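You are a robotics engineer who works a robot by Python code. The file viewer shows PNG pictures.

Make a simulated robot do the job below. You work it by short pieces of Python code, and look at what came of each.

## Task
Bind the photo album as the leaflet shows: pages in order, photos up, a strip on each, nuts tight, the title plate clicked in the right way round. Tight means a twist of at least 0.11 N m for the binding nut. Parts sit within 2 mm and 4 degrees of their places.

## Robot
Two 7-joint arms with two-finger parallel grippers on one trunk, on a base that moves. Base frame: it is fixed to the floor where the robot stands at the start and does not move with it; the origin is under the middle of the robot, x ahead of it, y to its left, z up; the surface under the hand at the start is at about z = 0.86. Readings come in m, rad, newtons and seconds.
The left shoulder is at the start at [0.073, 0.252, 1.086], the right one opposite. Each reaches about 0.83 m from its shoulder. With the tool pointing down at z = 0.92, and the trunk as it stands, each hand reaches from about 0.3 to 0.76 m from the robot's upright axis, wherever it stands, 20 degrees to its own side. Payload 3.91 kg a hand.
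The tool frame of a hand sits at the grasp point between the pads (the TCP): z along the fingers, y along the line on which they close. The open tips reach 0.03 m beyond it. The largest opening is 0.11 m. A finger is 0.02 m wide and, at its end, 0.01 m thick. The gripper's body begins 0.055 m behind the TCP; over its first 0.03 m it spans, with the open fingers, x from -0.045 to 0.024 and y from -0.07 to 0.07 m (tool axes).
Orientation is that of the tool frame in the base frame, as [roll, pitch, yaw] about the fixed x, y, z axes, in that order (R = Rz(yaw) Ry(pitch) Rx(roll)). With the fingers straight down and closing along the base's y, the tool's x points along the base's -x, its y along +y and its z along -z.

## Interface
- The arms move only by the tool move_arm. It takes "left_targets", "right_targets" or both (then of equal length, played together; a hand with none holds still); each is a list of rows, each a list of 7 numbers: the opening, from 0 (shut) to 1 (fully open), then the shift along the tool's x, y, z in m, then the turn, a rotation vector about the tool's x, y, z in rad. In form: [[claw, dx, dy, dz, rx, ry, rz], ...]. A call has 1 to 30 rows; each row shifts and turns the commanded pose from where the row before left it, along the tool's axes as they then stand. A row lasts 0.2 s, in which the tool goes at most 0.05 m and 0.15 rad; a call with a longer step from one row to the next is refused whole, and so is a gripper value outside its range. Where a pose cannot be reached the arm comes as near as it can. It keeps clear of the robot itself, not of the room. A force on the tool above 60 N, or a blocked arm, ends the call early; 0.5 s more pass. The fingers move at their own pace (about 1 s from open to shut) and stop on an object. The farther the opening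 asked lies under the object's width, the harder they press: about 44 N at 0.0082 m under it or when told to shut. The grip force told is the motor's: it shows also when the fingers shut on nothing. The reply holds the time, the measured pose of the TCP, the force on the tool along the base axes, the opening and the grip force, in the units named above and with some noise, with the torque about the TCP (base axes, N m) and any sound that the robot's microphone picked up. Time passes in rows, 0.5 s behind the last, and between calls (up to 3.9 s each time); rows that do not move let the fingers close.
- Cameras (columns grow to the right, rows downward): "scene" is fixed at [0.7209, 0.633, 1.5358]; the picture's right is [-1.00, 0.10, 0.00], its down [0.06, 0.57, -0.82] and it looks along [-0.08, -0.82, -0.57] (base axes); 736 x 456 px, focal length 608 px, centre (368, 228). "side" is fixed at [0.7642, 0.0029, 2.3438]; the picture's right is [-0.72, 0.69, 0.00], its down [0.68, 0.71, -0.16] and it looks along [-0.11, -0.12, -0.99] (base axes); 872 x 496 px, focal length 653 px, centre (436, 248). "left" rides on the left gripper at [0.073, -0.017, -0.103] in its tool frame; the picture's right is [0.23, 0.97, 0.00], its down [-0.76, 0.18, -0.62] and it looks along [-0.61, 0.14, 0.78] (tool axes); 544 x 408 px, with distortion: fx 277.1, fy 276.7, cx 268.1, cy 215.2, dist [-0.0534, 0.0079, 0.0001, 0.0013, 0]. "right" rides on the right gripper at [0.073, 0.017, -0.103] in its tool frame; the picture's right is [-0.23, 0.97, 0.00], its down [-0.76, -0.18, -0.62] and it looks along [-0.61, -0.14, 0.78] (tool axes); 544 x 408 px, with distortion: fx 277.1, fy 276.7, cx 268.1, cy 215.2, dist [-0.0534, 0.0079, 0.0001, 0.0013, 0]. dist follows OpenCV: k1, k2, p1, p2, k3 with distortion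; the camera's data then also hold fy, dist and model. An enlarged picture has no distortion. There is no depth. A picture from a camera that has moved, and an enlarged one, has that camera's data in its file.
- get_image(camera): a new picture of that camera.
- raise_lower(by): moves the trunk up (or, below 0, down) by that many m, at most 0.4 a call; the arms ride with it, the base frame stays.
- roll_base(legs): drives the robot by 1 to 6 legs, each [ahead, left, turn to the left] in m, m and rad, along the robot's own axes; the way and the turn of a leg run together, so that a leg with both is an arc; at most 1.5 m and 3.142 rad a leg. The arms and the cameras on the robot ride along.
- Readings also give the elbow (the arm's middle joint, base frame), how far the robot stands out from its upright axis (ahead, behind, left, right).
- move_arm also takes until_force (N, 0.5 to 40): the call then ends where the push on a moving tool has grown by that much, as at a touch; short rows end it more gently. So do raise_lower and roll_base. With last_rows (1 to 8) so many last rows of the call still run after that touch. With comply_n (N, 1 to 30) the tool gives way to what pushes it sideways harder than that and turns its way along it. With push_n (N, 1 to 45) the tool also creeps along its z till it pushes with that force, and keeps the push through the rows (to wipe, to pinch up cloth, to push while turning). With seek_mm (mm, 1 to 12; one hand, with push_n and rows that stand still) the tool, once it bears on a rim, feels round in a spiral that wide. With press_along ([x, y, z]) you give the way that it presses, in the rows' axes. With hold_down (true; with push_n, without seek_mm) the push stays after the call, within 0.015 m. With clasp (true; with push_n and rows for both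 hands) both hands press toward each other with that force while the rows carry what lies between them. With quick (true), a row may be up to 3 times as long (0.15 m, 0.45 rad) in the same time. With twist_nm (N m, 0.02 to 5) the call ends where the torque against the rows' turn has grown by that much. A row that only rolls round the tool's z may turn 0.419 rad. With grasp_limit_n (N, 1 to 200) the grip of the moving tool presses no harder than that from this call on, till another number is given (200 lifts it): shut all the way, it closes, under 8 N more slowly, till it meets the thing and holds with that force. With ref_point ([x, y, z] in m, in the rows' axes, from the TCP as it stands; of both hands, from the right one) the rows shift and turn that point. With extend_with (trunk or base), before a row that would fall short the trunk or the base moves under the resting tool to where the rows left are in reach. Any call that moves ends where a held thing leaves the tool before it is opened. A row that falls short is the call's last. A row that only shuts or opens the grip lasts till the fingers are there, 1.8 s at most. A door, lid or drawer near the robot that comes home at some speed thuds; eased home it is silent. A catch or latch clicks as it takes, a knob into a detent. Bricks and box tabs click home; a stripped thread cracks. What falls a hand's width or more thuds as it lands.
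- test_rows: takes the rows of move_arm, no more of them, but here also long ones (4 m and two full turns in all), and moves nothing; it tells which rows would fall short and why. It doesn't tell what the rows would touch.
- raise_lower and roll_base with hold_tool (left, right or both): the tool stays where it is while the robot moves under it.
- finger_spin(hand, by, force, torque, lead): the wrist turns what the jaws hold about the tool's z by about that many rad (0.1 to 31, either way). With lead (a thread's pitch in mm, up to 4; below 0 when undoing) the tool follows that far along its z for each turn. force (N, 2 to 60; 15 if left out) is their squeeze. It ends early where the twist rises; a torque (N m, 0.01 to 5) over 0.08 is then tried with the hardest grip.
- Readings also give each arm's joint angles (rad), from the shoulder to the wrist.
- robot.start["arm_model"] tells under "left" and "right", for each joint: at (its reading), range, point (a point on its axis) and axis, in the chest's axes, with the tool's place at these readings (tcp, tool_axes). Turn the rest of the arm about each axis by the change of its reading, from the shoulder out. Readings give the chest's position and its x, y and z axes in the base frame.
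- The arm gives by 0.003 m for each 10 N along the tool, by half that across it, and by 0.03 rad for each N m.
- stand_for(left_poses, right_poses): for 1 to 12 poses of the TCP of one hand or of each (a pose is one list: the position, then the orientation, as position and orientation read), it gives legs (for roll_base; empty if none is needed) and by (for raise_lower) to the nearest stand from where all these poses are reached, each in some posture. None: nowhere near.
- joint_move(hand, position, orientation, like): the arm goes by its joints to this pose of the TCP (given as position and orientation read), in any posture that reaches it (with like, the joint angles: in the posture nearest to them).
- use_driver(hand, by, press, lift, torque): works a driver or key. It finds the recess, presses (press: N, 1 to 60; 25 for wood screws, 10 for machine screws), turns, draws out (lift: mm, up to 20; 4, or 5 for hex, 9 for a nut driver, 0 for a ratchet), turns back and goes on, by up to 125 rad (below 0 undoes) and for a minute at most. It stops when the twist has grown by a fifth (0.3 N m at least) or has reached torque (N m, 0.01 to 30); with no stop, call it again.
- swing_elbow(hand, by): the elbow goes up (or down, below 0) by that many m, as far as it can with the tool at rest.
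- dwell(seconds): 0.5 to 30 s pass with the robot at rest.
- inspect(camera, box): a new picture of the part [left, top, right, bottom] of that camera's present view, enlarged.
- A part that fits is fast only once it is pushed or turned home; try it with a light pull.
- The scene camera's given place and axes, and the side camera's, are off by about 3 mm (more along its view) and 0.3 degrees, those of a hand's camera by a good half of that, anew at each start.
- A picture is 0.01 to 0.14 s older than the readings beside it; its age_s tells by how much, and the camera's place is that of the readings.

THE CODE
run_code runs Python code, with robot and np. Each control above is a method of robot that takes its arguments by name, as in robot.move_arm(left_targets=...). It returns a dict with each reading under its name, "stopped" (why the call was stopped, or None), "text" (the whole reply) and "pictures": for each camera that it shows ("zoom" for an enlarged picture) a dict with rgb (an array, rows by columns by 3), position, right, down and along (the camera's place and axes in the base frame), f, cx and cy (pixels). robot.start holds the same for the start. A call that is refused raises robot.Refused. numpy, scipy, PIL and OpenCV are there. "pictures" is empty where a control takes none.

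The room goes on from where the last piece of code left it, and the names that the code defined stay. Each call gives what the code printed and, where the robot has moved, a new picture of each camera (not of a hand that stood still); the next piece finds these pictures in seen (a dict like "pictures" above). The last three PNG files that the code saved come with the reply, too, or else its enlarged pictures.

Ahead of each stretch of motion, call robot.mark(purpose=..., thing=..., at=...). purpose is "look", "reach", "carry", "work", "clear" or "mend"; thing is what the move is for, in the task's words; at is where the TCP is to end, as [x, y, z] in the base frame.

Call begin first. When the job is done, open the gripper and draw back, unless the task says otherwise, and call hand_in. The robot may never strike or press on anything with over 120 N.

Request:
begin()

```text
The code runs in /workdir/runs/start0.
t: 0.0
left_position: [0.4152, 0.2252, 1.1027]
left_orientation: [3.141, 0.0, -3.139]
left_wrist_force: [-0.2, 0.2, 0.6]
left_torque: [0.03, -0.01, 0.01]
left_finger_gap: 0.1102
left_grasp_force: 0.1
left_joint angles: [2.332, 0.829, -1.171, 1.984, 1.969, -2.011, 1.278]
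left_elbow: [0.3105, 0.479, 1.1526]
right_position: [0.4063, -0.1455, 1.14]
right_orientation: [3.14, 0.0, -3.141]
right_wrist_force: [0.9, 0.0, -0.2]
right_torque: [-0.01, -0.02, -0.02]
right_finger_gap: 0.1098
right_grasp_force: 0.2
right_joint angles: [2.421, 0.586, -1.171, 1.878, -1.107, 2.011, -1.689]
right_elbow: [0.349, -0.4148, 1.1895]
trunk travel left (down, up): [-0.35, 0.164]
robot x, y, heading: [0.0007, -0.0005, 0.0]
stands out: [0.461, 0.306, 0.553, 0.485]
chest position: [0.0556, 0.0005, 1.0958]
chest axes: [[0.8595, 0.0, -0.5112], [0.0, 1.0, 0.0], [0.5112, 0.0, 0.8595]]
at 0 s; pictures: scene, right, left, side
```

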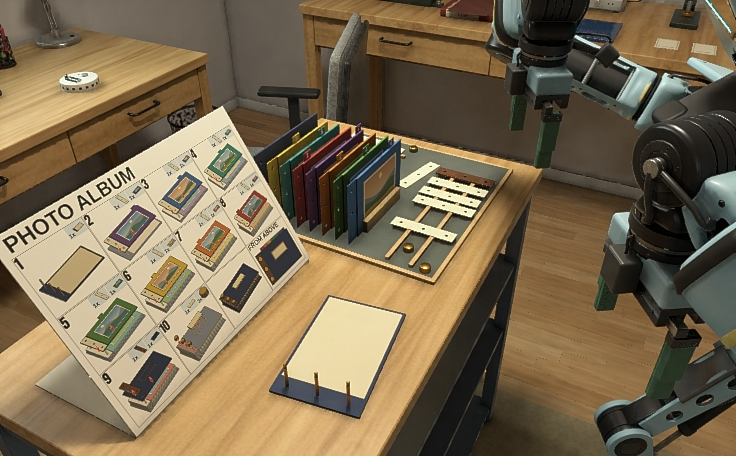

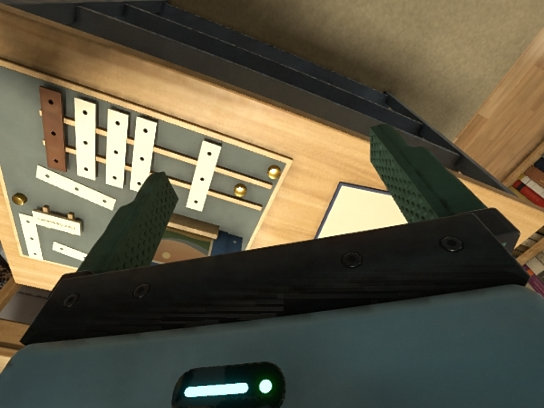

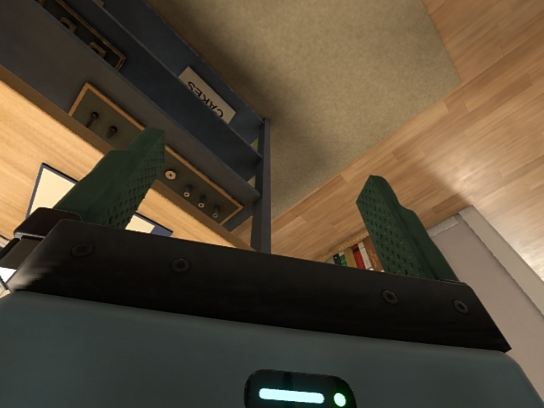

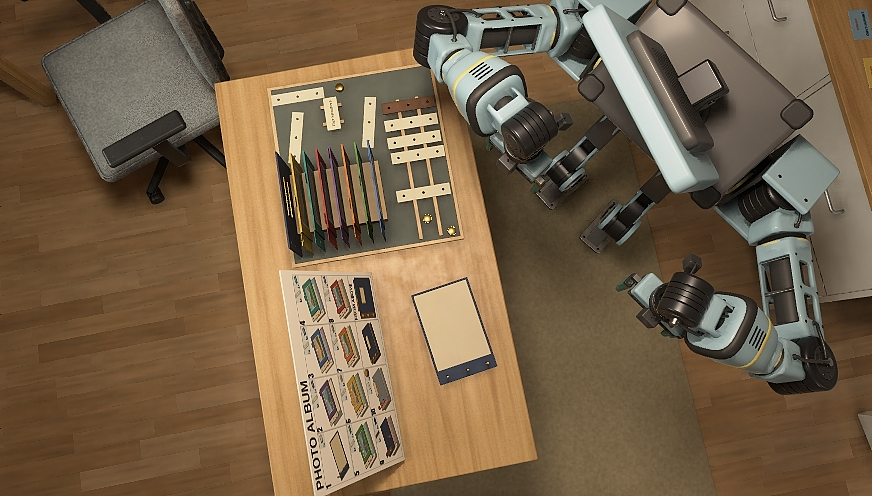

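```python
from PIL import Image
import os
print(os.getcwd())
print(robot.start.keys())
def insp(cam, box, name):
    r = robot.inspect(camera=cam, box=box)
    p = r['pictures']['zoom']
    Image.fromarray(p['rgb']).save(name+'.png')
    print(name, p['rgb'].shape, {k:v for k,v in p.items() if k!='rgb'})
    return p
z1=insp('scene',[0,100,310,440],'a1')
z2=insp('scene',[250,100,520,290],'a2')
z3=insp('side',[260,55,480,275],'a3')
```

```text
/workdir/runs/start0
dict_keys(['stopped', 'text', 't', 'left_position', 'left_orientation', 'left_wrist_force', 'left_torque', 'left_finger_gap', 'left_grasp_force', 'left_joint angles', 'left_elbow', 'right_position', 'right_orientation', 'right_wrist_force', 'right_torque', 'right_finger_gap', 'right_grasp_force', 'right_joint angles', 'right_elbow', 'trunk travel left (down, up)', 'robot x, y, heading', 'stands out', 'chest position', 'chest axes', 'pictures', 'arm_model'])
a1 (456, 736, 3) {'position': array([0.7209, 0.633 , 1.5358]), 'right': array([-0.9951,  0.0992,  0.    ]), 'down': array([ 0.0568,  0.5701, -0.8196]), 'along': array([-0.0813, -0.8156, -0.5729]), 'f': 815.5, 'cx': 493.6, 'cy': 171.7, 'age_s': 0.088}
a2 (456, 736, 3) {'position': array([0.7209, 0.633 , 1.5358]), 'right': array([-0.9951,  0.0992,  0.    ]), 'down': array([ 0.0568,  0.5701, -0.8196]), 'along': array([-0.0813, -0.8156, -0.5729]), 'f': 1459.3, 'cx': 327.2, 'cy': 307.2, 'age_s': 0.088}
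a3 (496, 872, 3) {'position': array([0.7642, 0.0029, 2.3438]), 'right': array([-0.72 ,  0.694,  0.   ]), 'down': array([ 0.6849,  0.7106, -0.1608]), 'along': array([-0.1116, -0.1158, -0.987 ]), 'f': 1472.3, 'cx': 584.8, 'cy': 435.1, 'age_s': 0.07}
at 0 s; pictures: a1.png, a2.png, a3.png
```

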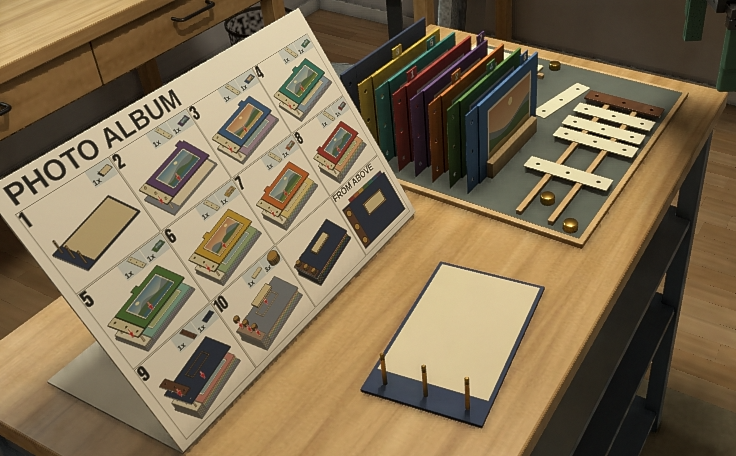

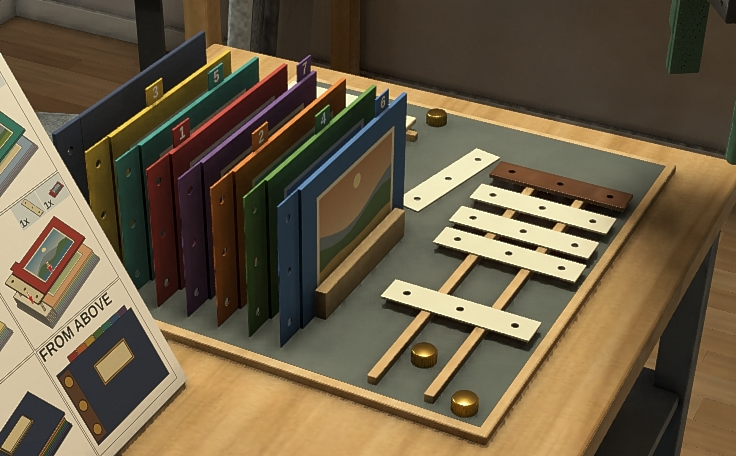

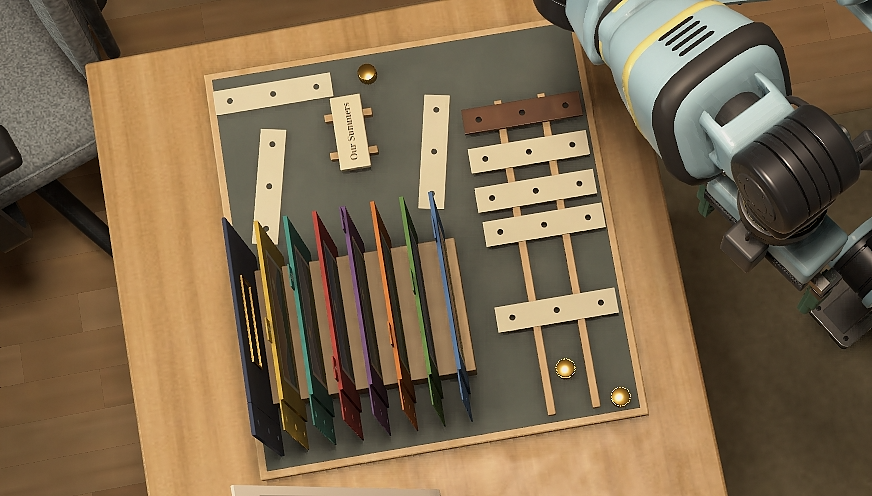

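```python
z=insp('scene',[0,190,170,320],'a1')
z=insp('scene',[130,120,270,230],'a2')
z=insp('scene',[60,250,210,370],'a3')
```

```text
a1 (456, 736, 3) {'position': array([0.7209, 0.633 , 1.5358]), 'right': array([-0.9951,  0.0992,  0.    ]), 'down': array([ 0.0568,  0.5701, -0.8196]), 'along': array([-0.0813, -0.8156, -0.5729]), 'f': 2132.8, 'cx': 1290.8, 'cy': 133.3, 'age_s': 0.088}
a2 (456, 736, 3) {'position': array([0.7209, 0.633 , 1.5358]), 'right': array([-0.9951,  0.0992,  0.    ]), 'down': array([ 0.0568,  0.5701, -0.8196]), 'along': array([-0.0813, -0.8156, -0.5729]), 'f': 2520.6, 'cx': 1064.4, 'cy': 447.7, 'age_s': 0.088}
a3 (456, 736, 3) {'position': array([0.7209, 0.633 , 1.5358]), 'right': array([-0.9951,  0.0992,  0.    ]), 'down': array([ 0.0568,  0.5701, -0.8196]), 'along': array([-0.0813, -0.8156, -0.5729]), 'f': 2310.5, 'cx': 1253.4, 'cy': -83.6, 'age_s': 0.088}
at 0 s; pictures: a1.png, a2.png, a3.png
```

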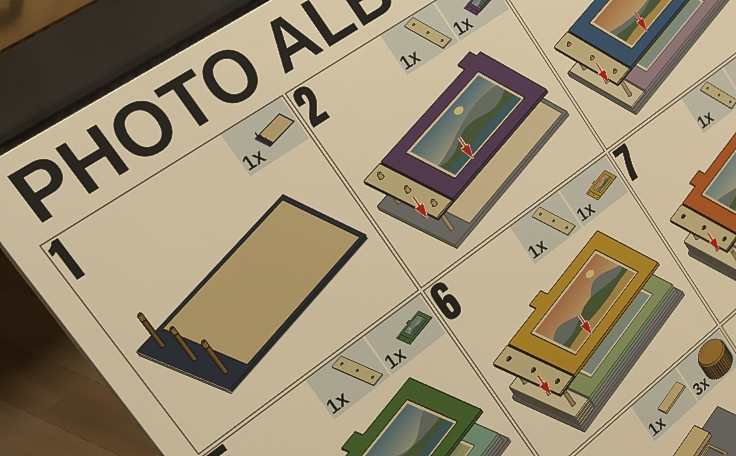

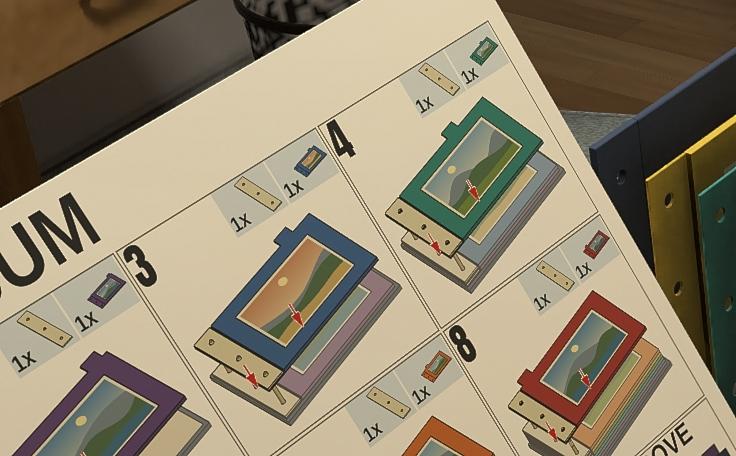

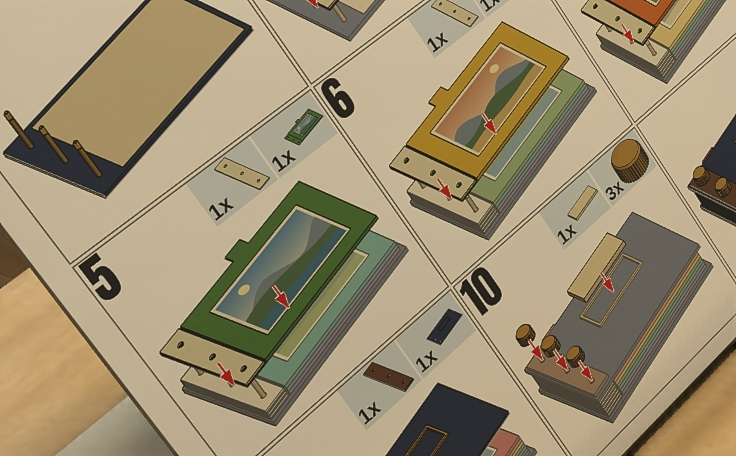

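```python
z=insp('scene',[170,180,300,280],'a1')
z=insp('scene',[100,280,250,420],'a2')
z=insp('scene',[205,220,315,325],'a3')
```

```text
a1 (456, 736, 3) {'position': array([0.7209, 0.633 , 1.5358]), 'right': array([-0.9951,  0.0992,  0.    ]), 'down': array([ 0.0568,  0.5701, -0.8196]), 'along': array([-0.0813, -0.8156, -0.5729]), 'f': 2772.6, 'cx': 974.5, 'cy': 218.9, 'age_s': 0.088}
a2 (456, 736, 3) {'position': array([0.7209, 0.633 , 1.5358]), 'right': array([-0.9951,  0.0992,  0.    ]), 'down': array([ 0.0568,  0.5701, -0.8196]), 'along': array([-0.0813, -0.8156, -0.5729]), 'f': 1980.5, 'cx': 996.6, 'cy': -169.4, 'age_s': 0.088}
a3 (456, 736, 3) {'position': array([0.7209, 0.633 , 1.5358]), 'right': array([-0.9951,  0.0992,  0.    ]), 'down': array([ 0.0568,  0.5701, -0.8196]), 'along': array([-0.0813, -0.8156, -0.5729]), 'f': 2640.6, 'cx': 837.0, 'cy': 34.7, 'age_s': 0.088}
at 0 s; pictures: a1.png, a2.png, a3.png
```

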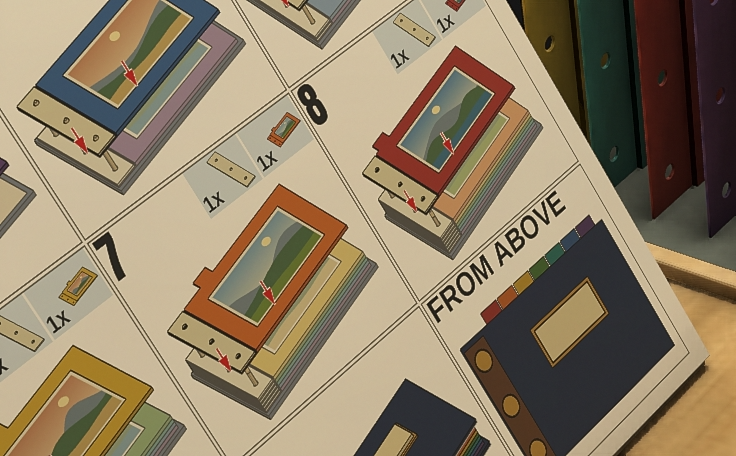

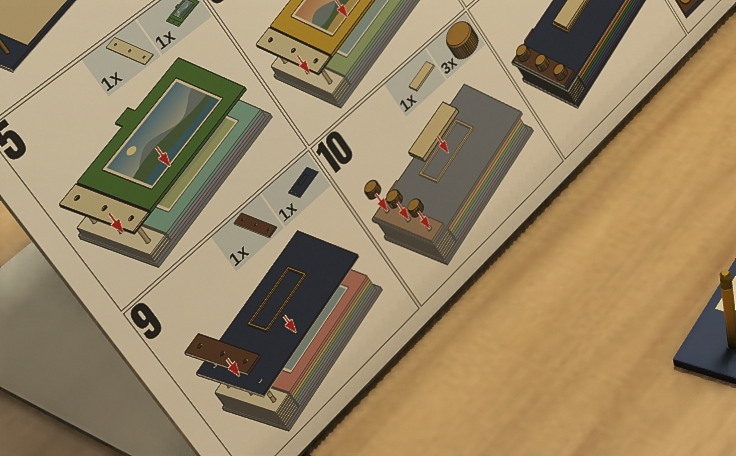

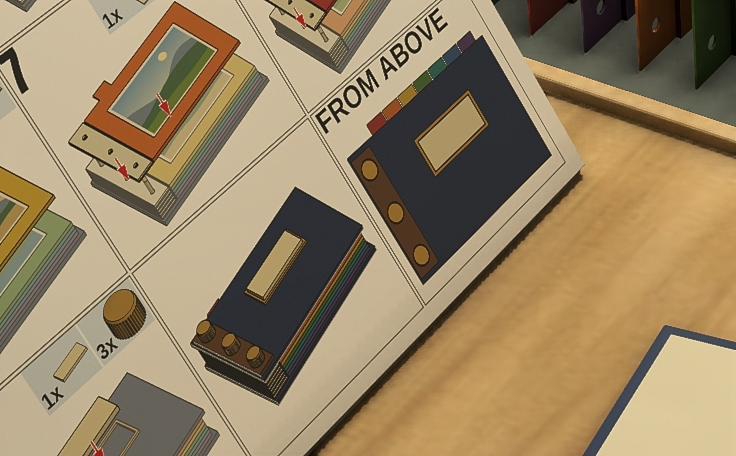

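```python
import cv2, pickle
def ray(p,u,v):
    d=np.array(p['along'])+np.array(p['right'])*(u-p['cx'])/p['f']+np.array(p['down'])*(v-p['cy'])/p['f']
    return np.array(p['position']), d/np.linalg.norm(d)
def onz(p,u,v,z):
    o,d=ray(p,u,v); return o+d*(z-o[2])/d[2]
def proj(p,X):
    X=np.array(X,float)-p['position']; zc=X@p['along']
    return np.stack([p['cx']+p['f']*(X@p['right'])/zc, p['cy']+p['f']*(X@p['down'])/zc],-1)
def tri(*obs):
    A=np.zeros((3,3));b=np.zeros(3)
    R=[ray(*o) for o in obs]
    for o,d in R:
        M=np.eye(3)-np.outer(d,d);A+=M;b+=M@o
    X=np.linalg.solve(A,b)
    return X,[float(np.linalg.norm(np.cross(X-o,d))) for o,d in R]
np.set_printoptions(precision=4,suppress=True,linewidth=150)
s_al=insp('scene',[255,285,425,425],'a1')
t_al=insp('side',[385,265,525,395],'a2')
t_r=insp('side',[262,130,402,265],'a3')
```

```text
a1 (456, 736, 3) {'position': array([0.7209, 0.633 , 1.5358]), 'right': array([-0.9951,  0.0992,  0.    ]), 'down': array([ 0.0568,  0.5701, -0.8196]), 'along': array([-0.0813, -0.8156, -0.5729]), 'f': 1980.5, 'cx': 459.2, 'cy': -185.7, 'age_s': 0.088}
a2 (496, 872, 3) {'position': array([0.7642, 0.0029, 2.3438]), 'right': array([-0.72 ,  0.694,  0.   ]), 'down': array([ 0.6849,  0.7106, -0.1608]), 'along': array([-0.1116, -0.1158, -0.987 ]), 'f': 2491.5, 'cx': 363.5, 'cy': -64.9, 'age_s': 0.07}
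a3 (496, 872, 3) {'position': array([0.7642, 0.0029, 2.3438]), 'right': array([-0.72 ,  0.694,  0.   ]), 'down': array([ 0.6849,  0.7106, -0.1608]), 'along': array([-0.1116, -0.1158, -0.987 ]), 'f': 2399.2, 'cx': 818.1, 'cy': 433.5, 'age_s': 0.07}
at 0 s; pictures: a1.png, a2.png, a3.png
```

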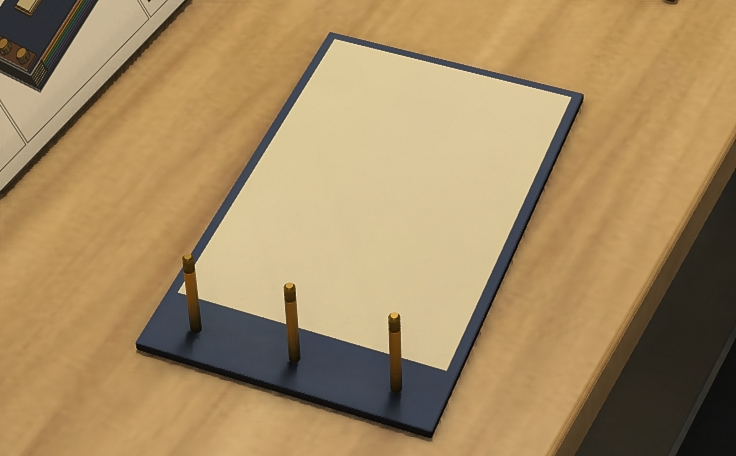

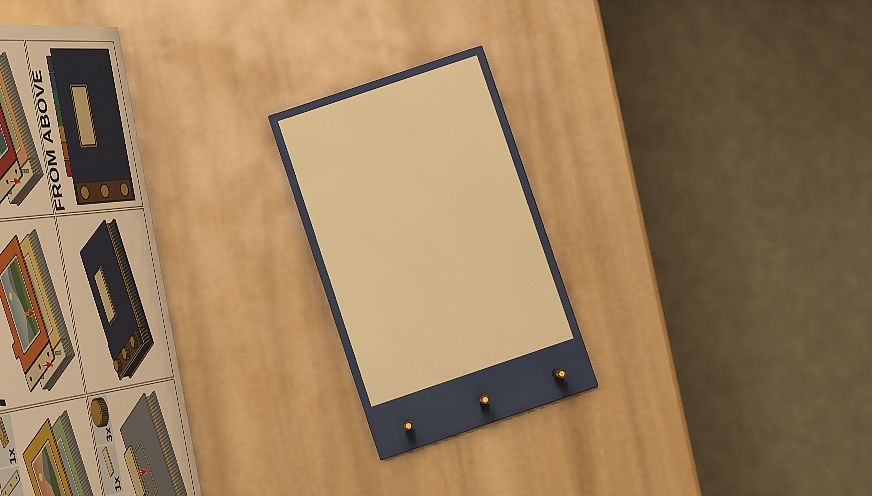

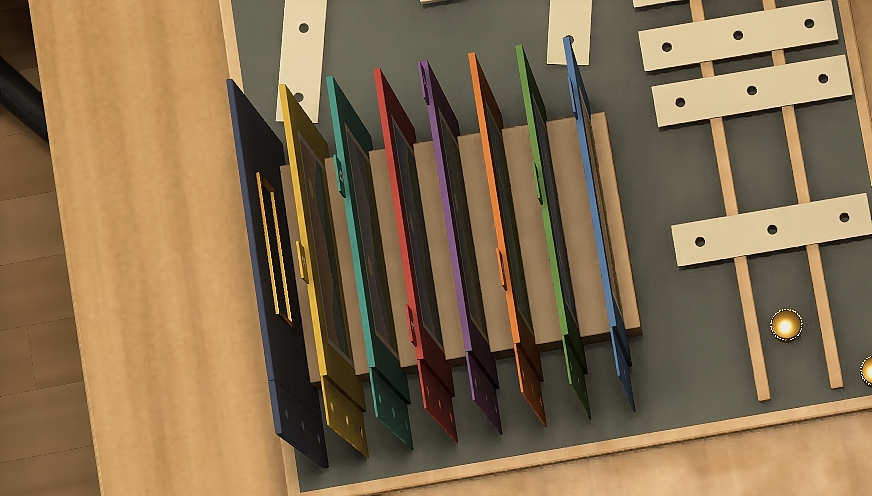

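```python
t_b=insp('side',[262,75,392,160],'a1')
t_c=insp('side',[355,85,475,175],'a2')
t_d=insp('side',[370,165,480,250],'a3')
```

```text
a1 (496, 872, 3) {'position': array([0.7642, 0.0029, 2.3438]), 'right': array([-0.72 ,  0.694,  0.   ]), 'down': array([ 0.6849,  0.7106, -0.1608]), 'along': array([-0.1116, -0.1158, -0.987 ]), 'f': 3810.6, 'cx': 1072.0, 'cy': 1009.5, 'age_s': 0.07}
a2 (496, 872, 3) {'position': array([0.7642, 0.0029, 2.3438]), 'right': array([-0.72 ,  0.694,  0.   ]), 'down': array([ 0.6849,  0.7106, -0.1608]), 'along': array([-0.1116, -0.1158, -0.987 ]), 'f': 3598.9, 'cx': 551.7, 'cy': 898.3, 'age_s': 0.07}
a3 (496, 872, 3) {'position': array([0.7642, 0.0029, 2.3438]), 'right': array([-0.72 ,  0.694,  0.   ]), 'down': array([ 0.6849,  0.7106, -0.1608]), 'along': array([-0.1116, -0.1158, -0.987 ]), 'f': 3810.6, 'cx': 500.2, 'cy': 484.3, 'age_s': 0.07}
at 0 s; pictures: a1.png, a2.png, a3.png
```

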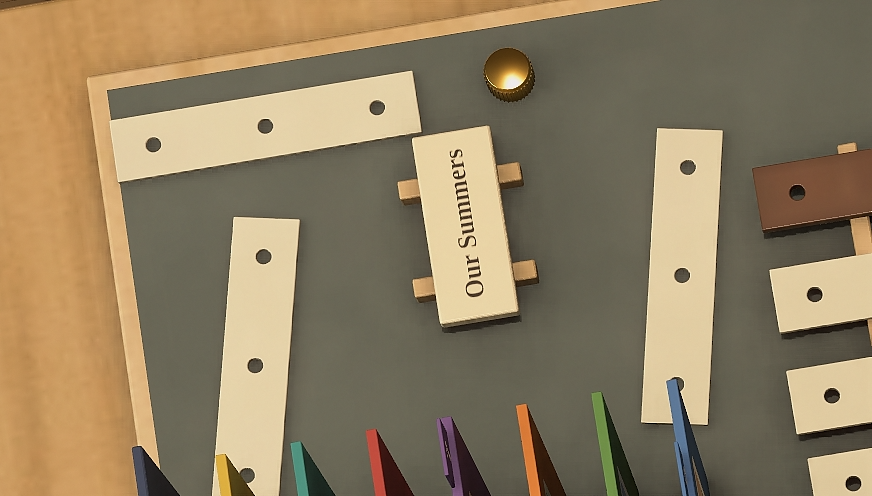

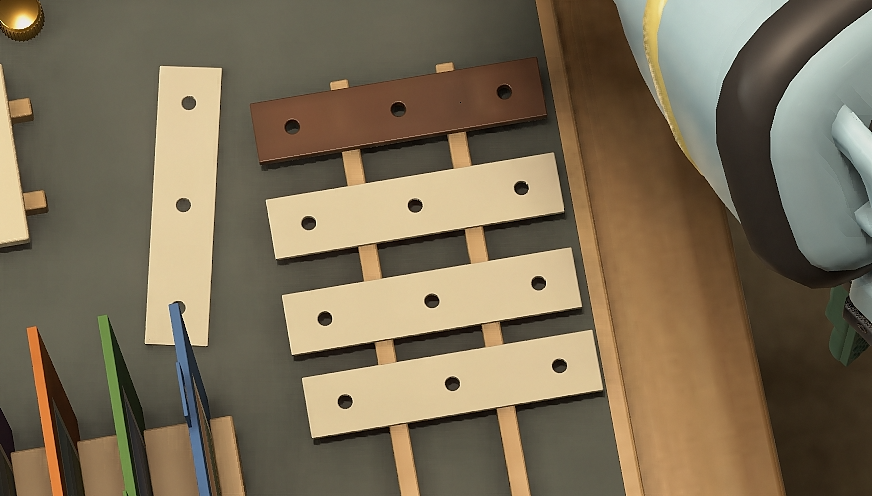

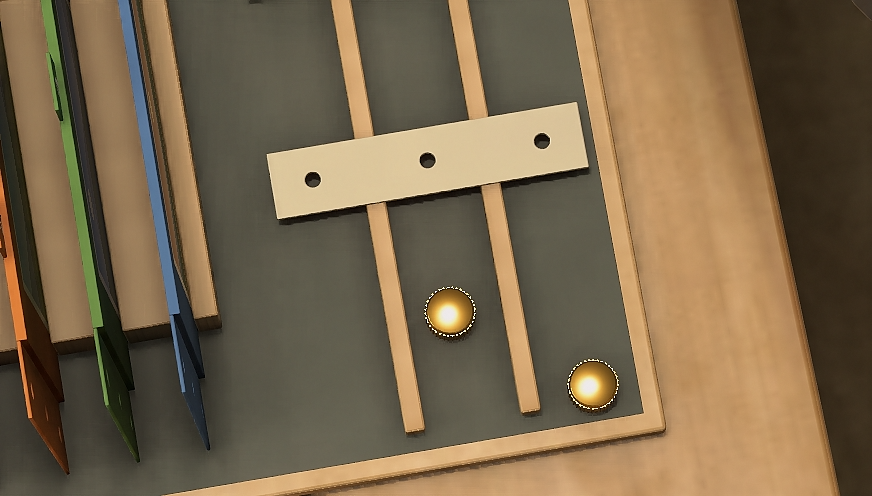

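```python
s_a=insp('scene',[250,108,410,250],'a1')
s_b=insp('scene',[380,135,510,215],'a2')
s_c=insp('scene',[350,195,480,290],'a3')
```

```text
a1 (456, 736, 3) {'position': array([0.7209, 0.633 , 1.5358]), 'right': array([-0.9951,  0.0992,  0.    ]), 'down': array([ 0.0568,  0.5701, -0.8196]), 'along': array([-0.0813, -0.8156, -0.5729]), 'f': 1952.6, 'cx': 490.0, 'cy': 385.4, 'age_s': 0.088}
a2 (456, 736, 3) {'position': array([0.7209, 0.633 , 1.5358]), 'right': array([-0.9951,  0.0992,  0.    ]), 'down': array([ 0.0568,  0.5701, -0.8196]), 'along': array([-0.0813, -0.8156, -0.5729]), 'f': 3442.4, 'cx': -67.9, 'cy': 528.1, 'age_s': 0.088}
a3 (456, 736, 3) {'position': array([0.7209, 0.633 , 1.5358]), 'right': array([-0.9951,  0.0992,  0.    ]), 'down': array([ 0.0568,  0.5701, -0.8196]), 'along': array([-0.0813, -0.8156, -0.5729]), 'f': 2918.6, 'cx': 142.4, 'cy': 158.4, 'age_s': 0.088}
at 0 s; pictures: a1.png, a2.png, a3.png
```

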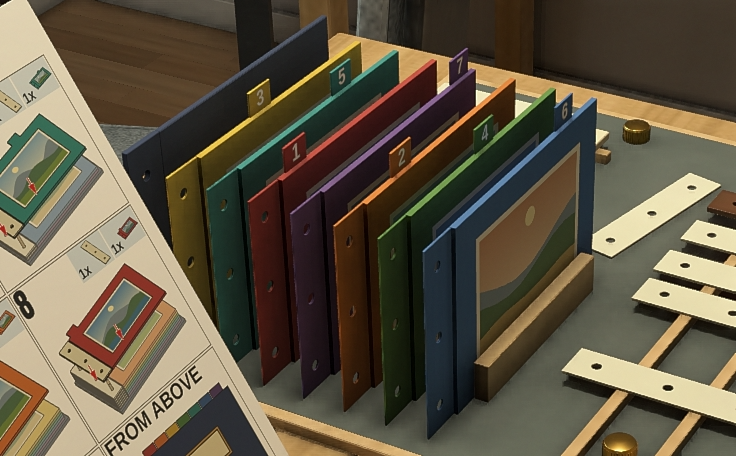

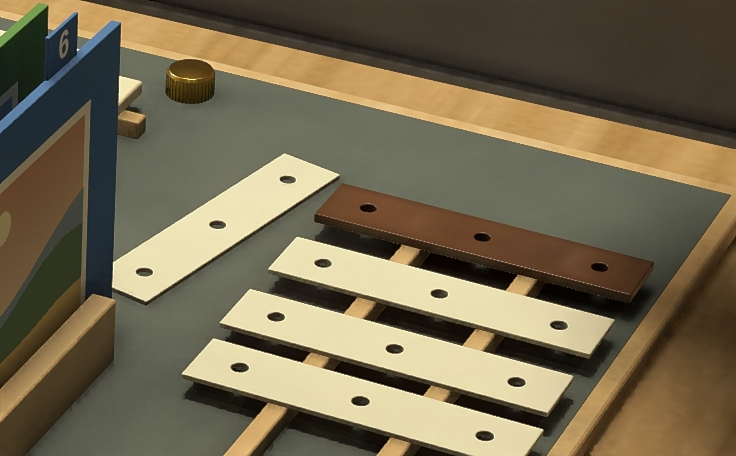

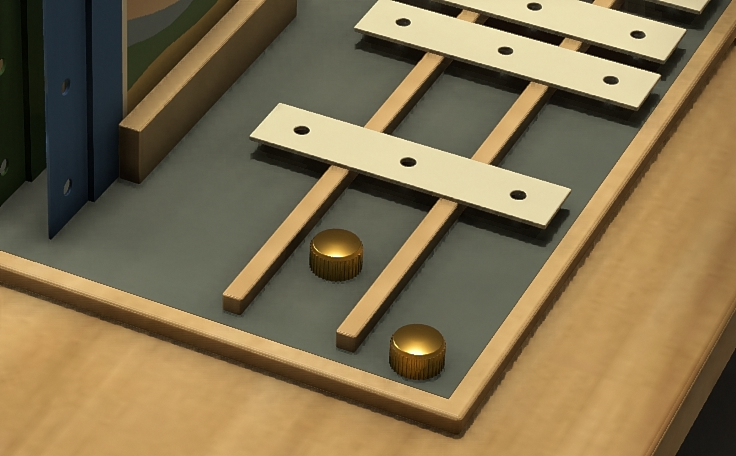

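```python
def T(name,*obs):
    X,e=tri(*obs); print(name,X,np.round(np.array(e)*1000,1)); return X
A={}
A['c_far_right']=T('alb fr',(s_al,331,32),(t_al,268.5,116))
A['c_near_right']=T('alb nr',(s_al,583.5,94),(t_al,482,45.5))
A['c_near_left']=T('alb nl',(s_al,432,433),(t_al,597.5,385))
A['c_far_left']=T('alb fl',(s_al,136,344),(t_al,381,459))
T('paper fr',(s_al,334.5,39.5),(t_al,278.5,121.5))
T('paper nr',(s_al,571.5,97),(t_al,476.5,55.5))
T('paper nl',(s_al,446.5,370),(t_al,573,338))
T('paper fl',(s_al,178,292),(t_al,372,405.5))
p1=T('post far',(s_al,187.5,257),(t_al,408,426))
p2=T('post mid',(s_al,289.5,285.5),(t_al,484.5,400))
p3=T('post near',(s_al,394,315.5),(t_al,561.5,374))
print(np.linalg.norm(p1-p2),np.linalg.norm(p2-p3))
print('strips')
T('s1 h',(s_c,302,130),(t_d,312.5,179.5));T('s1 h',(s_c,408,162),(t_d,427.5,160));T('s1 h',(s_c,518,195),(t_d,542,141))
T('s1 c',(s_c,279,102.5),(t_d,267,153.5));T('s1 c',(s_c,249,136),(t_d,277.5,218));T('s1 c',(s_c,571,188.5),(t_d,577,102));T('s1 c',(s_c,545,226),(t_d,588,167))
T('s2',(s_b,240,367),(t_c,345,401.5));T('s2',(s_b,360,401),(t_c,452,383.5));T('s2',(s_b,485,436),(t_c,559.5,366))
T('s3',(s_b,276,316.5),(t_c,324.5,318.5));T('s3',(s_b,394.5,349),(t_c,431.5,301));T('s3',(s_b,516.5,382),(t_c,538.5,283))
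T('s4',(s_b,323,263),(t_c,308.5,223));T('s4',(s_b,439,294),(t_c,415,205.5));T('s4',(s_b,559,325),(t_c,521.5,188))
T('br',(s_b,368,208),(t_c,292,126.5));T('br',(s_b,482,237),(t_c,398,109));T('br',(s_b,599.5,267),(t_c,504,92))
T('s5',(s_b,288,179.5),(t_c,189,103));T('s5',(s_b,217.5,224.5),(t_c,183,205));T('s5',(s_b,144,272),(t_c,177.5,308))
T('nut1',(s_c,336,241),(t_d,450,311));T('nut2',(s_c,417.5,338),(t_d,593,384));T('nut3',(s_b,190,70),(t_b,508.5,69))
T('blue top r',(s_a,593.5,98.5),(t_r,567.5,37));T('blue top l',(s_a,425,248),(t_r,619.5,377));T('blue bot l',(s_a,428,438),(t_r,634,411))
T('blue step',(s_a,455,226),(t_r,617.5,329));
T('green top r',(s_a,553,89.5),(t_r,519.5,45.5));T('or',(s_a,513,79.5),(t_r,472,53));T('pur',(s_a,473,70),(t_r,424.5,61));T('red',(s_a,434,60),(t_r,377.5,69));T('teal',(s_a,396,51.5),(t_r,331,77));T('yel',(s_a,358.5,42),(t_r,283.5,84.5));T('cover',(s_a,324,17),(t_r,230,79.5))
T('cover l',(s_a,125,155),(t_r,279,434))
T('tray corner',(s_c,460,420),(t_d,664,429))
T('rack corner',(s_c,139,130),(t_d,220,316))
```

```text
alb fr [ 0.7118 -0.1311  0.8686] [1.6 1.6]
alb nr [ 0.5911 -0.0731  0.8686] [1.7 1.7]
alb nl [0.6819 0.116  0.8649] [1.4 1.4]
alb fl [0.8031 0.0586 0.8659] [0.7 0.7]
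paper fr [ 0.71   -0.1245  0.8692] [1.3 1.3]
paper nr [ 0.5975 -0.0711  0.8691] [1.9 1.9]
paper nl [0.6733 0.0867 0.8674] [1.5 1.5]
paper fl [0.7856 0.0329 0.8677] [0.8 0.8]
post far [0.7779 0.0543 0.9122] [1. 1.]
post mid [0.7364 0.0739 0.9121] [1.3 1.3]
post near [0.6949 0.0939 0.9121] [1.3 1.3]
0.045915075028550655 0.04605115042572444
strips
s1 h [ 0.566  -0.3067  0.8849] [2.1 2.1]
s1 h [ 0.5281 -0.281   0.8848] [2. 2.]
s1 h [ 0.4902 -0.2552  0.8847] [2.2 2.2]
s1 c [ 0.5721 -0.3268  0.885 ] [1.7 1.7]
s1 c [ 0.5869 -0.3051  0.8846] [1.7 1.7]
s1 c [ 0.4693 -0.2569  0.885 ] [2.2 2.2]
s1 c [ 0.4842 -0.2352  0.8842] [2.4 2.4]
s2 [ 0.5129 -0.3804  0.8856] [2.3 2.3]
s2 [ 0.475  -0.3549  0.8853] [2.3 2.3]
s2 [ 0.437  -0.329   0.8852] [2.5 2.5]
s3 [ 0.4941 -0.4127  0.8857] [2.3 2.3]
s3 [ 0.4562 -0.387   0.8855] [2.4 2.4]
s3 [ 0.4182 -0.3613  0.8855] [2.4 2.4]
s4 [ 0.4701 -0.4479  0.886 ] [2.4 2.4]
s4 [ 0.4322 -0.4223  0.8857] [2.4 2.4]
s4 [ 0.3942 -0.3964  0.886 ] [2.6 2.6]
br [ 0.4461 -0.4833  0.8879] [2.4 2.4]
br [ 0.4082 -0.4577  0.8878] [2.5 2.5]
br [ 0.3703 -0.4319  0.8878] [2.6 2.6]
s5 [ 0.4685 -0.5248  0.8784] [2.4 2.4]
s5 [ 0.5016 -0.4933  0.8782] [2.3 2.3]
s5 [ 0.5345 -0.4617  0.8779] [2.2 2.2]
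nut1 [ 0.564  -0.2309  0.8862] [1.9 1.9]
nut2 [ 0.5439 -0.1714  0.8855] [2. 2.]
nut3 [ 0.4945 -0.6024  0.8875] [1.9 1.9]
blue top r [ 0.5537 -0.4246  1.0005] [1.3 1.3]
blue top l [ 0.6691 -0.2563  1.0023] [2.2 2.2]
blue bot l [ 0.669  -0.259   0.8751] [1.6 1.6]
blue step [ 0.6511 -0.2773  1.0025] [1.9 1.9]
green top r [ 0.5768 -0.4405  0.9998] [1.7 1.7]
or [ 0.5998 -0.4564  0.9999] [1.8 1.8]
pur [ 0.6231 -0.472   0.9999] [1.7 1.7]
red [ 0.6462 -0.4872  1.0007] [1.6 1.6]
teal [ 0.669  -0.5025  1.0004] [1.5 1.5]
yel [ 0.692  -0.5181  1.0007] [1.4 1.4]
cover [ 0.7128 -0.5383  1.0099] [1.3 1.3]
cover l [ 0.8308 -0.3646  1.0088] [1.4 1.4]
tray corner [ 0.5339 -0.1407  0.8722] [2.4 2.4]
rack corner [ 0.6318 -0.2888  0.9016] [1.5 1.5]
at 0 s; pictures: none, as the robot has not moved
```

```python
import json
am=robot.start['arm_model']
for h in ('left','right'):
    print(h, am[h] if not isinstance(am[h],dict) else json.dumps(am[h],default=lambda o:np.round(o,4).tolist()))
print([k for k in am])
g1=insp('scene',[440,0,680,180],'a1')
g2=insp('scene',[560,110,736,410],'a2')
g3=insp('scene',[265,350,387,426],'a3')
```

```text
left {"at": [2.33141, 0.82903, -1.17059, 1.98392, 1.96873, -2.0101, 1.27793], "range": [[-1.15192, 2.96706], [-0.40143, 2.56563], [-2.56563, 2.56563], [0.03491, 2.51327], [-2.86234, 2.86234], [-2.00713, 2.00713], [-3.00197, 3.00197]], "point": [[0.02, 0.182, 0.0], [0.02, 0.252, 0.0], [0.0689, 0.3256, 0.0465], [0.1896, 0.4787, 0.1775], [0.2065, 0.4063, 0.2485], [0.2082, 0.2254, 0.353], [0.2363, 0.2254, 0.3057]], "axis": [[0.0, -1.0, 0.0], [-0.6894, 0.0, 0.7244], [-0.4894, -0.7372, -0.4658], [0.843, -0.2632, -0.4692], [-0.008, 0.8659, -0.5001], [-0.8226, -0.29, -0.4891], [-0.5112, 0.0005, 0.8594]], "slides": [false, false, false, false, false, false, false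], "tcp": [0.3053, 0.2253, 0.1897], "tool_axes": [[-0.8594, -0.0015, -0.5112], [-0.001, 1.0, -0.0012], [0.5112, -0.0005, -0.8594]]}
right {"at": [2.4213, 0.58556, -1.17059, 1.87797, -1.10706, 2.00992, -1.68948], "range": [[-1.15192, 2.96706], [-0.40143, 2.56563], [-2.56563, 2.56563], [0.03491, 2.51327], [-2.86234, 2.86234], [-2.00713, 2.00713], [-3.00197, 3.00197]], "point": [[0.02, -0.182, 0.0], [0.02, -0.252, 0.0], [0.0749, -0.3072, 0.0625], [0.2042, -0.4129, 0.2276], [0.208, -0.3334, 0.2927], [0.1819, -0.1457, 0.3805], [0.21, -0.1457, 0.3332]], "axis": [[0.0, -1.0, 0.0], [0.7516, 0.0, -0.6596], [0.5497, -0.5527, 0.6264], [-0.8343, -0.3247, 0.4456], [-0.1252, 0.8987, 0.4203], [-0.8534, 0.1185, -0.5076], [0.5112, 0.0001, -0.8595]], "slides": [false, false, false, false, false, false, false], "tcp": [0.279, -0.1457, 0.2172], "tool_axes": [[-0.8595, 0.0, -0.5112], [0.0, 1.0, 0.0001], [0.5112, 0.0001, -0.8595]]}
['left', 'right']
a1 (456, 736, 3) {'position': array([0.7209, 0.633 , 1.5358]), 'right': array([-0.9951,  0.0992,  0.    ]), 'down': array([ 0.0568,  0.5701, -0.8196]), 'along': array([-0.0813, -0.8156, -0.5729]), 'f': 1540.4, 'cx': -118.4, 'cy': 577.6, 'age_s': 0.088}
a2 (456, 736, 3) {'position': array([0.7209, 0.633 , 1.5358]), 'right': array([-0.9951,  0.0992,  0.    ]), 'down': array([ 0.0568,  0.5701, -0.8196]), 'along': array([-0.0813, -0.8156, -0.5729]), 'f': 924.2, 'cx': 176.6, 'cy': 179.4, 'age_s': 0.088}
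a3 (456, 736, 3) {'position': array([0.7209, 0.633 , 1.5358]), 'right': array([-0.9951,  0.0992,  0.    ]), 'down': array([ 0.0568,  0.5701, -0.8196]), 'along': array([-0.0813, -0.8156, -0.5729]), 'f': 3648.2, 'cx': 620.0, 'cy': -732.0, 'age_s': 0.088}
at 0 s; pictures: a1.png, a2.png, a3.png
```

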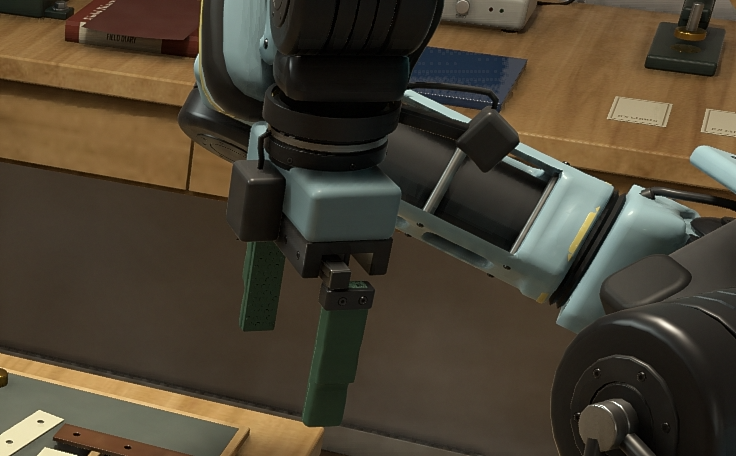

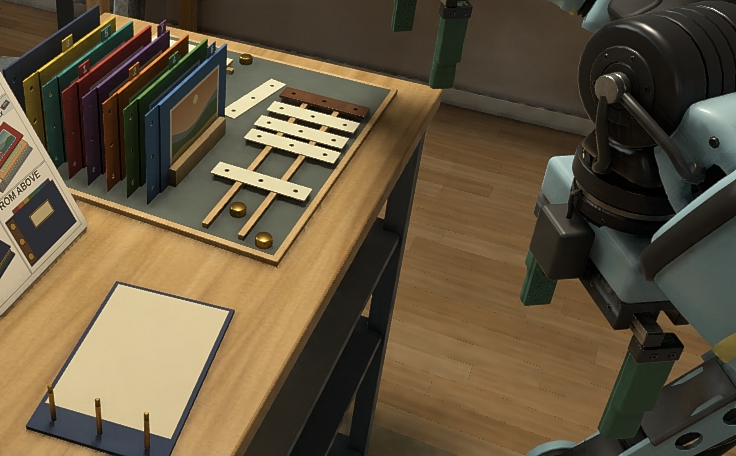

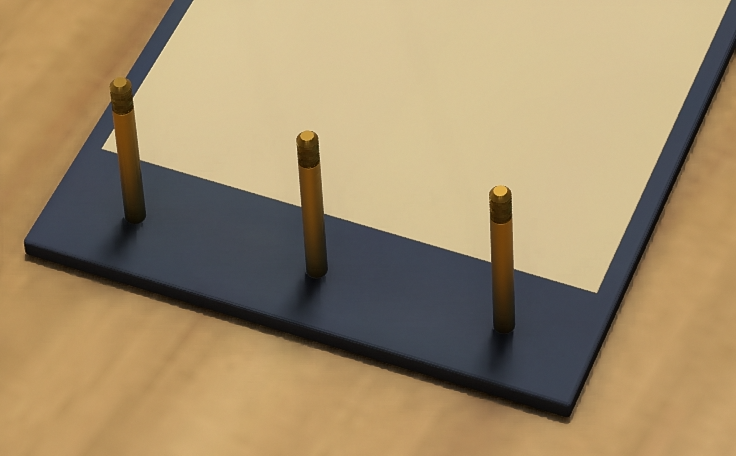

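```python
g4=insp('side',[590,210,850,400],'a1')
g5=insp('scene',[265,150,387,250],'a2')
g6=insp('side',[275,190,420,272],'a3')
```

```text
a1 (496, 872, 3) {'position': array([0.7642, 0.0029, 2.3438]), 'right': array([-0.72 ,  0.694,  0.   ]), 'down': array([ 0.6849,  0.7106, -0.1608]), 'along': array([-0.1116, -0.1158, -0.987 ]), 'f': 1704.7, 'cx': -266.2, 'cy': 99.2, 'age_s': 0.07}
a2 (456, 736, 3) {'position': array([0.7209, 0.633 , 1.5358]), 'right': array([-0.9951,  0.0992,  0.    ]), 'down': array([ 0.0568,  0.5701, -0.8196]), 'along': array([-0.0813, -0.8156, -0.5729]), 'f': 2772.6, 'cx': 559.5, 'cy': 355.7, 'age_s': 0.088}
a3 (496, 872, 3) {'position': array([0.7642, 0.0029, 2.3438]), 'right': array([-0.72 ,  0.694,  0.   ]), 'down': array([ 0.6849,  0.7106, -0.1608]), 'along': array([-0.1116, -0.1158, -0.987 ]), 'f': 3927.1, 'cx': 968.2, 'cy': 350.2, 'age_s': 0.07}
at 0 s; pictures: a1.png, a2.png, a3.png
```

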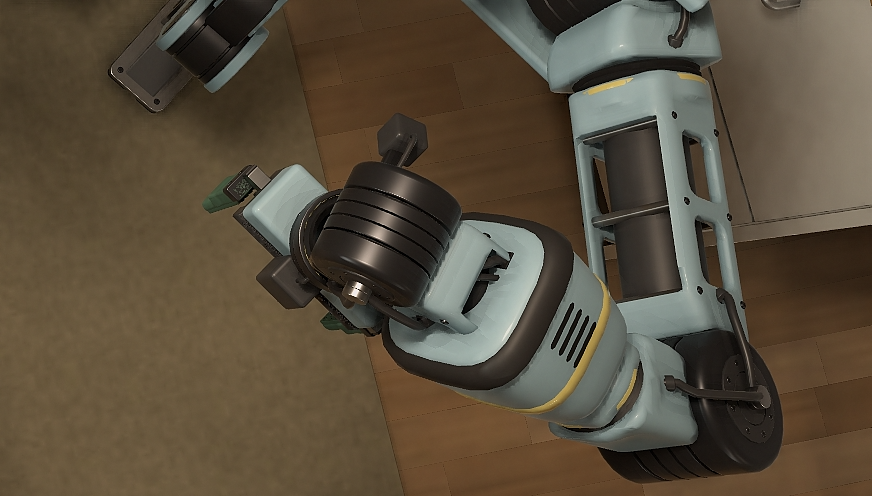

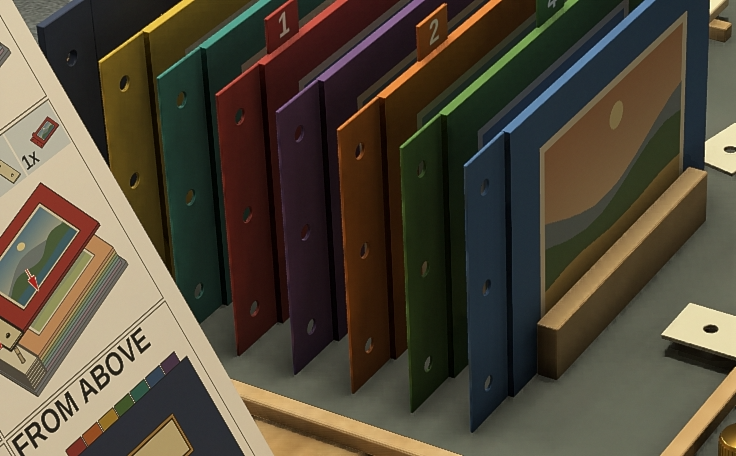

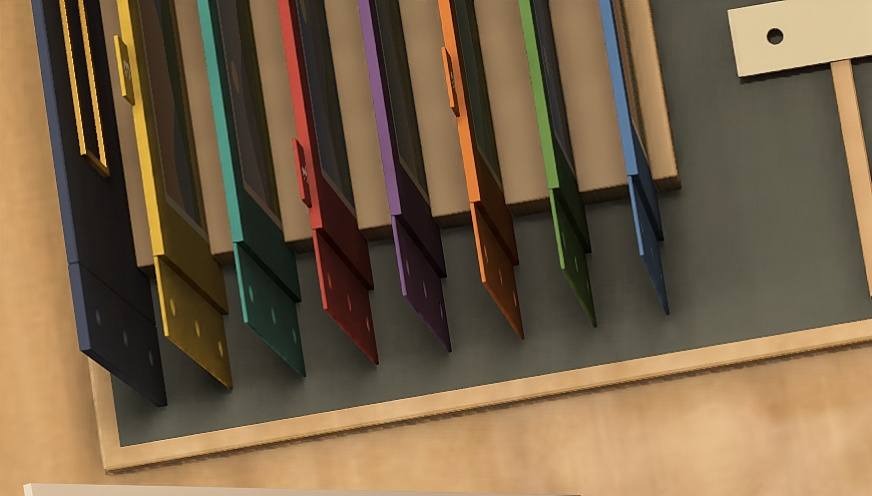

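```python
r_a=insp('right',[0,70,170,200],'a1')
r_b=insp('right',[170,120,310,225],'a2')
r_c=insp('right',[0,160,130,270],'a3')
print({k:(v if k!='rgb' else v.shape) for k,v in robot.start['pictures']['right'].items()})
S0=robot.start['pictures']
U=np.array([0.562,0.827,0]);U/=np.linalg.norm(U);V=np.array([U[1],-U[0],0]);Z=np.array([0,0,1.])
def uv(X): X=np.array(X); return np.array([X@U,X@V,X[2]])
def xyz(u,v,z): return U*u+V*v+Z*z
for n,(a,b,z) in dict(toeR=(545,208,0.03),toeR2=(531,190,0.03),toeL=(597,253,0.03),toeL2=(580,237,0.03),tab1=(537,458,0.86),tab2=(216,84,0.86),tab3=(480,181,0.86),tab4=(412,50,0.86),leaf1=(373,273,0.86),leaf2=(403,462,0.86),desk=(830,300,0.75),desk2=(872,260,0.75),desk3=(812,0,0.75)).items():
    X=onz(S0['side'],a,b,z);print(n,X,uv(X))
print(uv(T('leaf top r',(S0['scene'],222,106),(S0['side'],279,270))))
print(uv(T('leaf bot r',(S0['scene'],309,259),(S0['side'],373,273))))
print(uv(T('leaf bot l',(S0['scene'],137,436),(S0['side'],403,462))))
print(uv(T('table corner',(S0['scene'],544,170),(S0['side'],446,44))))
```

```text
a1 (410, 544, 3) {'position': array([ 0.3344, -0.1281,  1.2437]), 'right': array([0.2281, 0.9736, 0.0003]), 'down': array([ 0.7616, -0.1787,  0.6229]), 'along': array([ 0.6066, -0.1418, -0.7822]), 'f': 804.9, 'cx': 831.3, 'cy': 452.1, 'age_s': 0.032}
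a2 (410, 544, 3) {'position': array([ 0.3344, -0.1281,  1.2437]), 'right': array([0.2281, 0.9736, 0.0003]), 'down': array([ 0.7616, -0.1787,  0.6229]), 'along': array([ 0.6066, -0.1418, -0.7822]), 'f': 1063.8, 'cx': 382.1, 'cy': 371.3, 'age_s': 0.032}
a3 (410, 544, 3) {'position': array([ 0.3344, -0.1281,  1.2437]), 'right': array([0.2281, 0.9736, 0.0003]), 'down': array([ 0.7616, -0.1787,  0.6229]), 'along': array([ 0.6066, -0.1418, -0.7822]), 'f': 977.8, 'cx': 1018.7, 'cy': 205.5, 'age_s': 0.032}
{'position': array([ 0.3344, -0.1281,  1.2437]), 'right': array([0.2281, 0.9736, 0.0003]), 'down': array([ 0.7616, -0.1787,  0.6229]), 'along': array([ 0.6066, -0.1418, -0.7822]), 'f': 277.1, 'cx': 268.1, 'cy': 215.2, 'fy': 276.7, 'dist': array([-0.0534,  0.0079,  0.0001,  0.0013,  0.    ]), 'model': 'radial', 'age_s': 0.032, 'rgb': (408, 544, 3)}
toeR [ 0.116  -0.1001  0.03  ] [-0.0176  0.1522  0.03  ]
toeR2 [ 0.1049 -0.1825  0.03  ] [-0.092   0.1893  0.03  ]
toeL [0.0995 0.1451 0.03  ] [0.176  0.0008 0.03  ]
toeL2 [0.1015 0.0623 0.03  ] [0.1086 0.0489 0.03  ]
tab1 [0.7603 0.3173 0.86  ] [0.6898 0.4505 0.86  ]
tab2 [ 0.6999 -0.8249  0.86  ] [-0.2889  1.0425  0.86  ]
tab3 [ 0.412  -0.2141  0.86  ] [0.0544 0.4611 0.86  ]
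tab4 [ 0.3011 -0.5613  0.86  ] [-0.295   0.5646  0.86  ]
leaf1 [ 0.7404 -0.2295  0.86  ] [0.2264 0.7414 0.86  ]
leaf2 [0.9772 0.1199 0.86  ] [0.6484 0.7408 0.86  ]
desk [-0.0193  0.576   0.75  ] [ 0.4656 -0.3397  0.75  ]
desk2 [-0.1692  0.5835  0.75  ] [ 0.3875 -0.4679  0.75  ]
desk3 [-0.5892  0.0269  0.75  ] [-0.309  -0.5025  0.75  ]
leaf top r [ 0.8668 -0.3135  1.1305] [0.8 0.8]
[0.2279 0.8932 1.1305]
leaf bot r [ 0.7406 -0.2277  0.8713] [0. 0.]
[0.2279 0.7405 0.8713]
leaf bot l [0.9723 0.1183 0.8679] [3.8 3.8]
[0.6443 0.7377 0.8679]
table corner [ 0.2211 -0.513   0.8611] [10.2 10.2]
[-0.3     0.4712  0.8611]
at 0 s; pictures: a1.png, a2.png, a3.png
```

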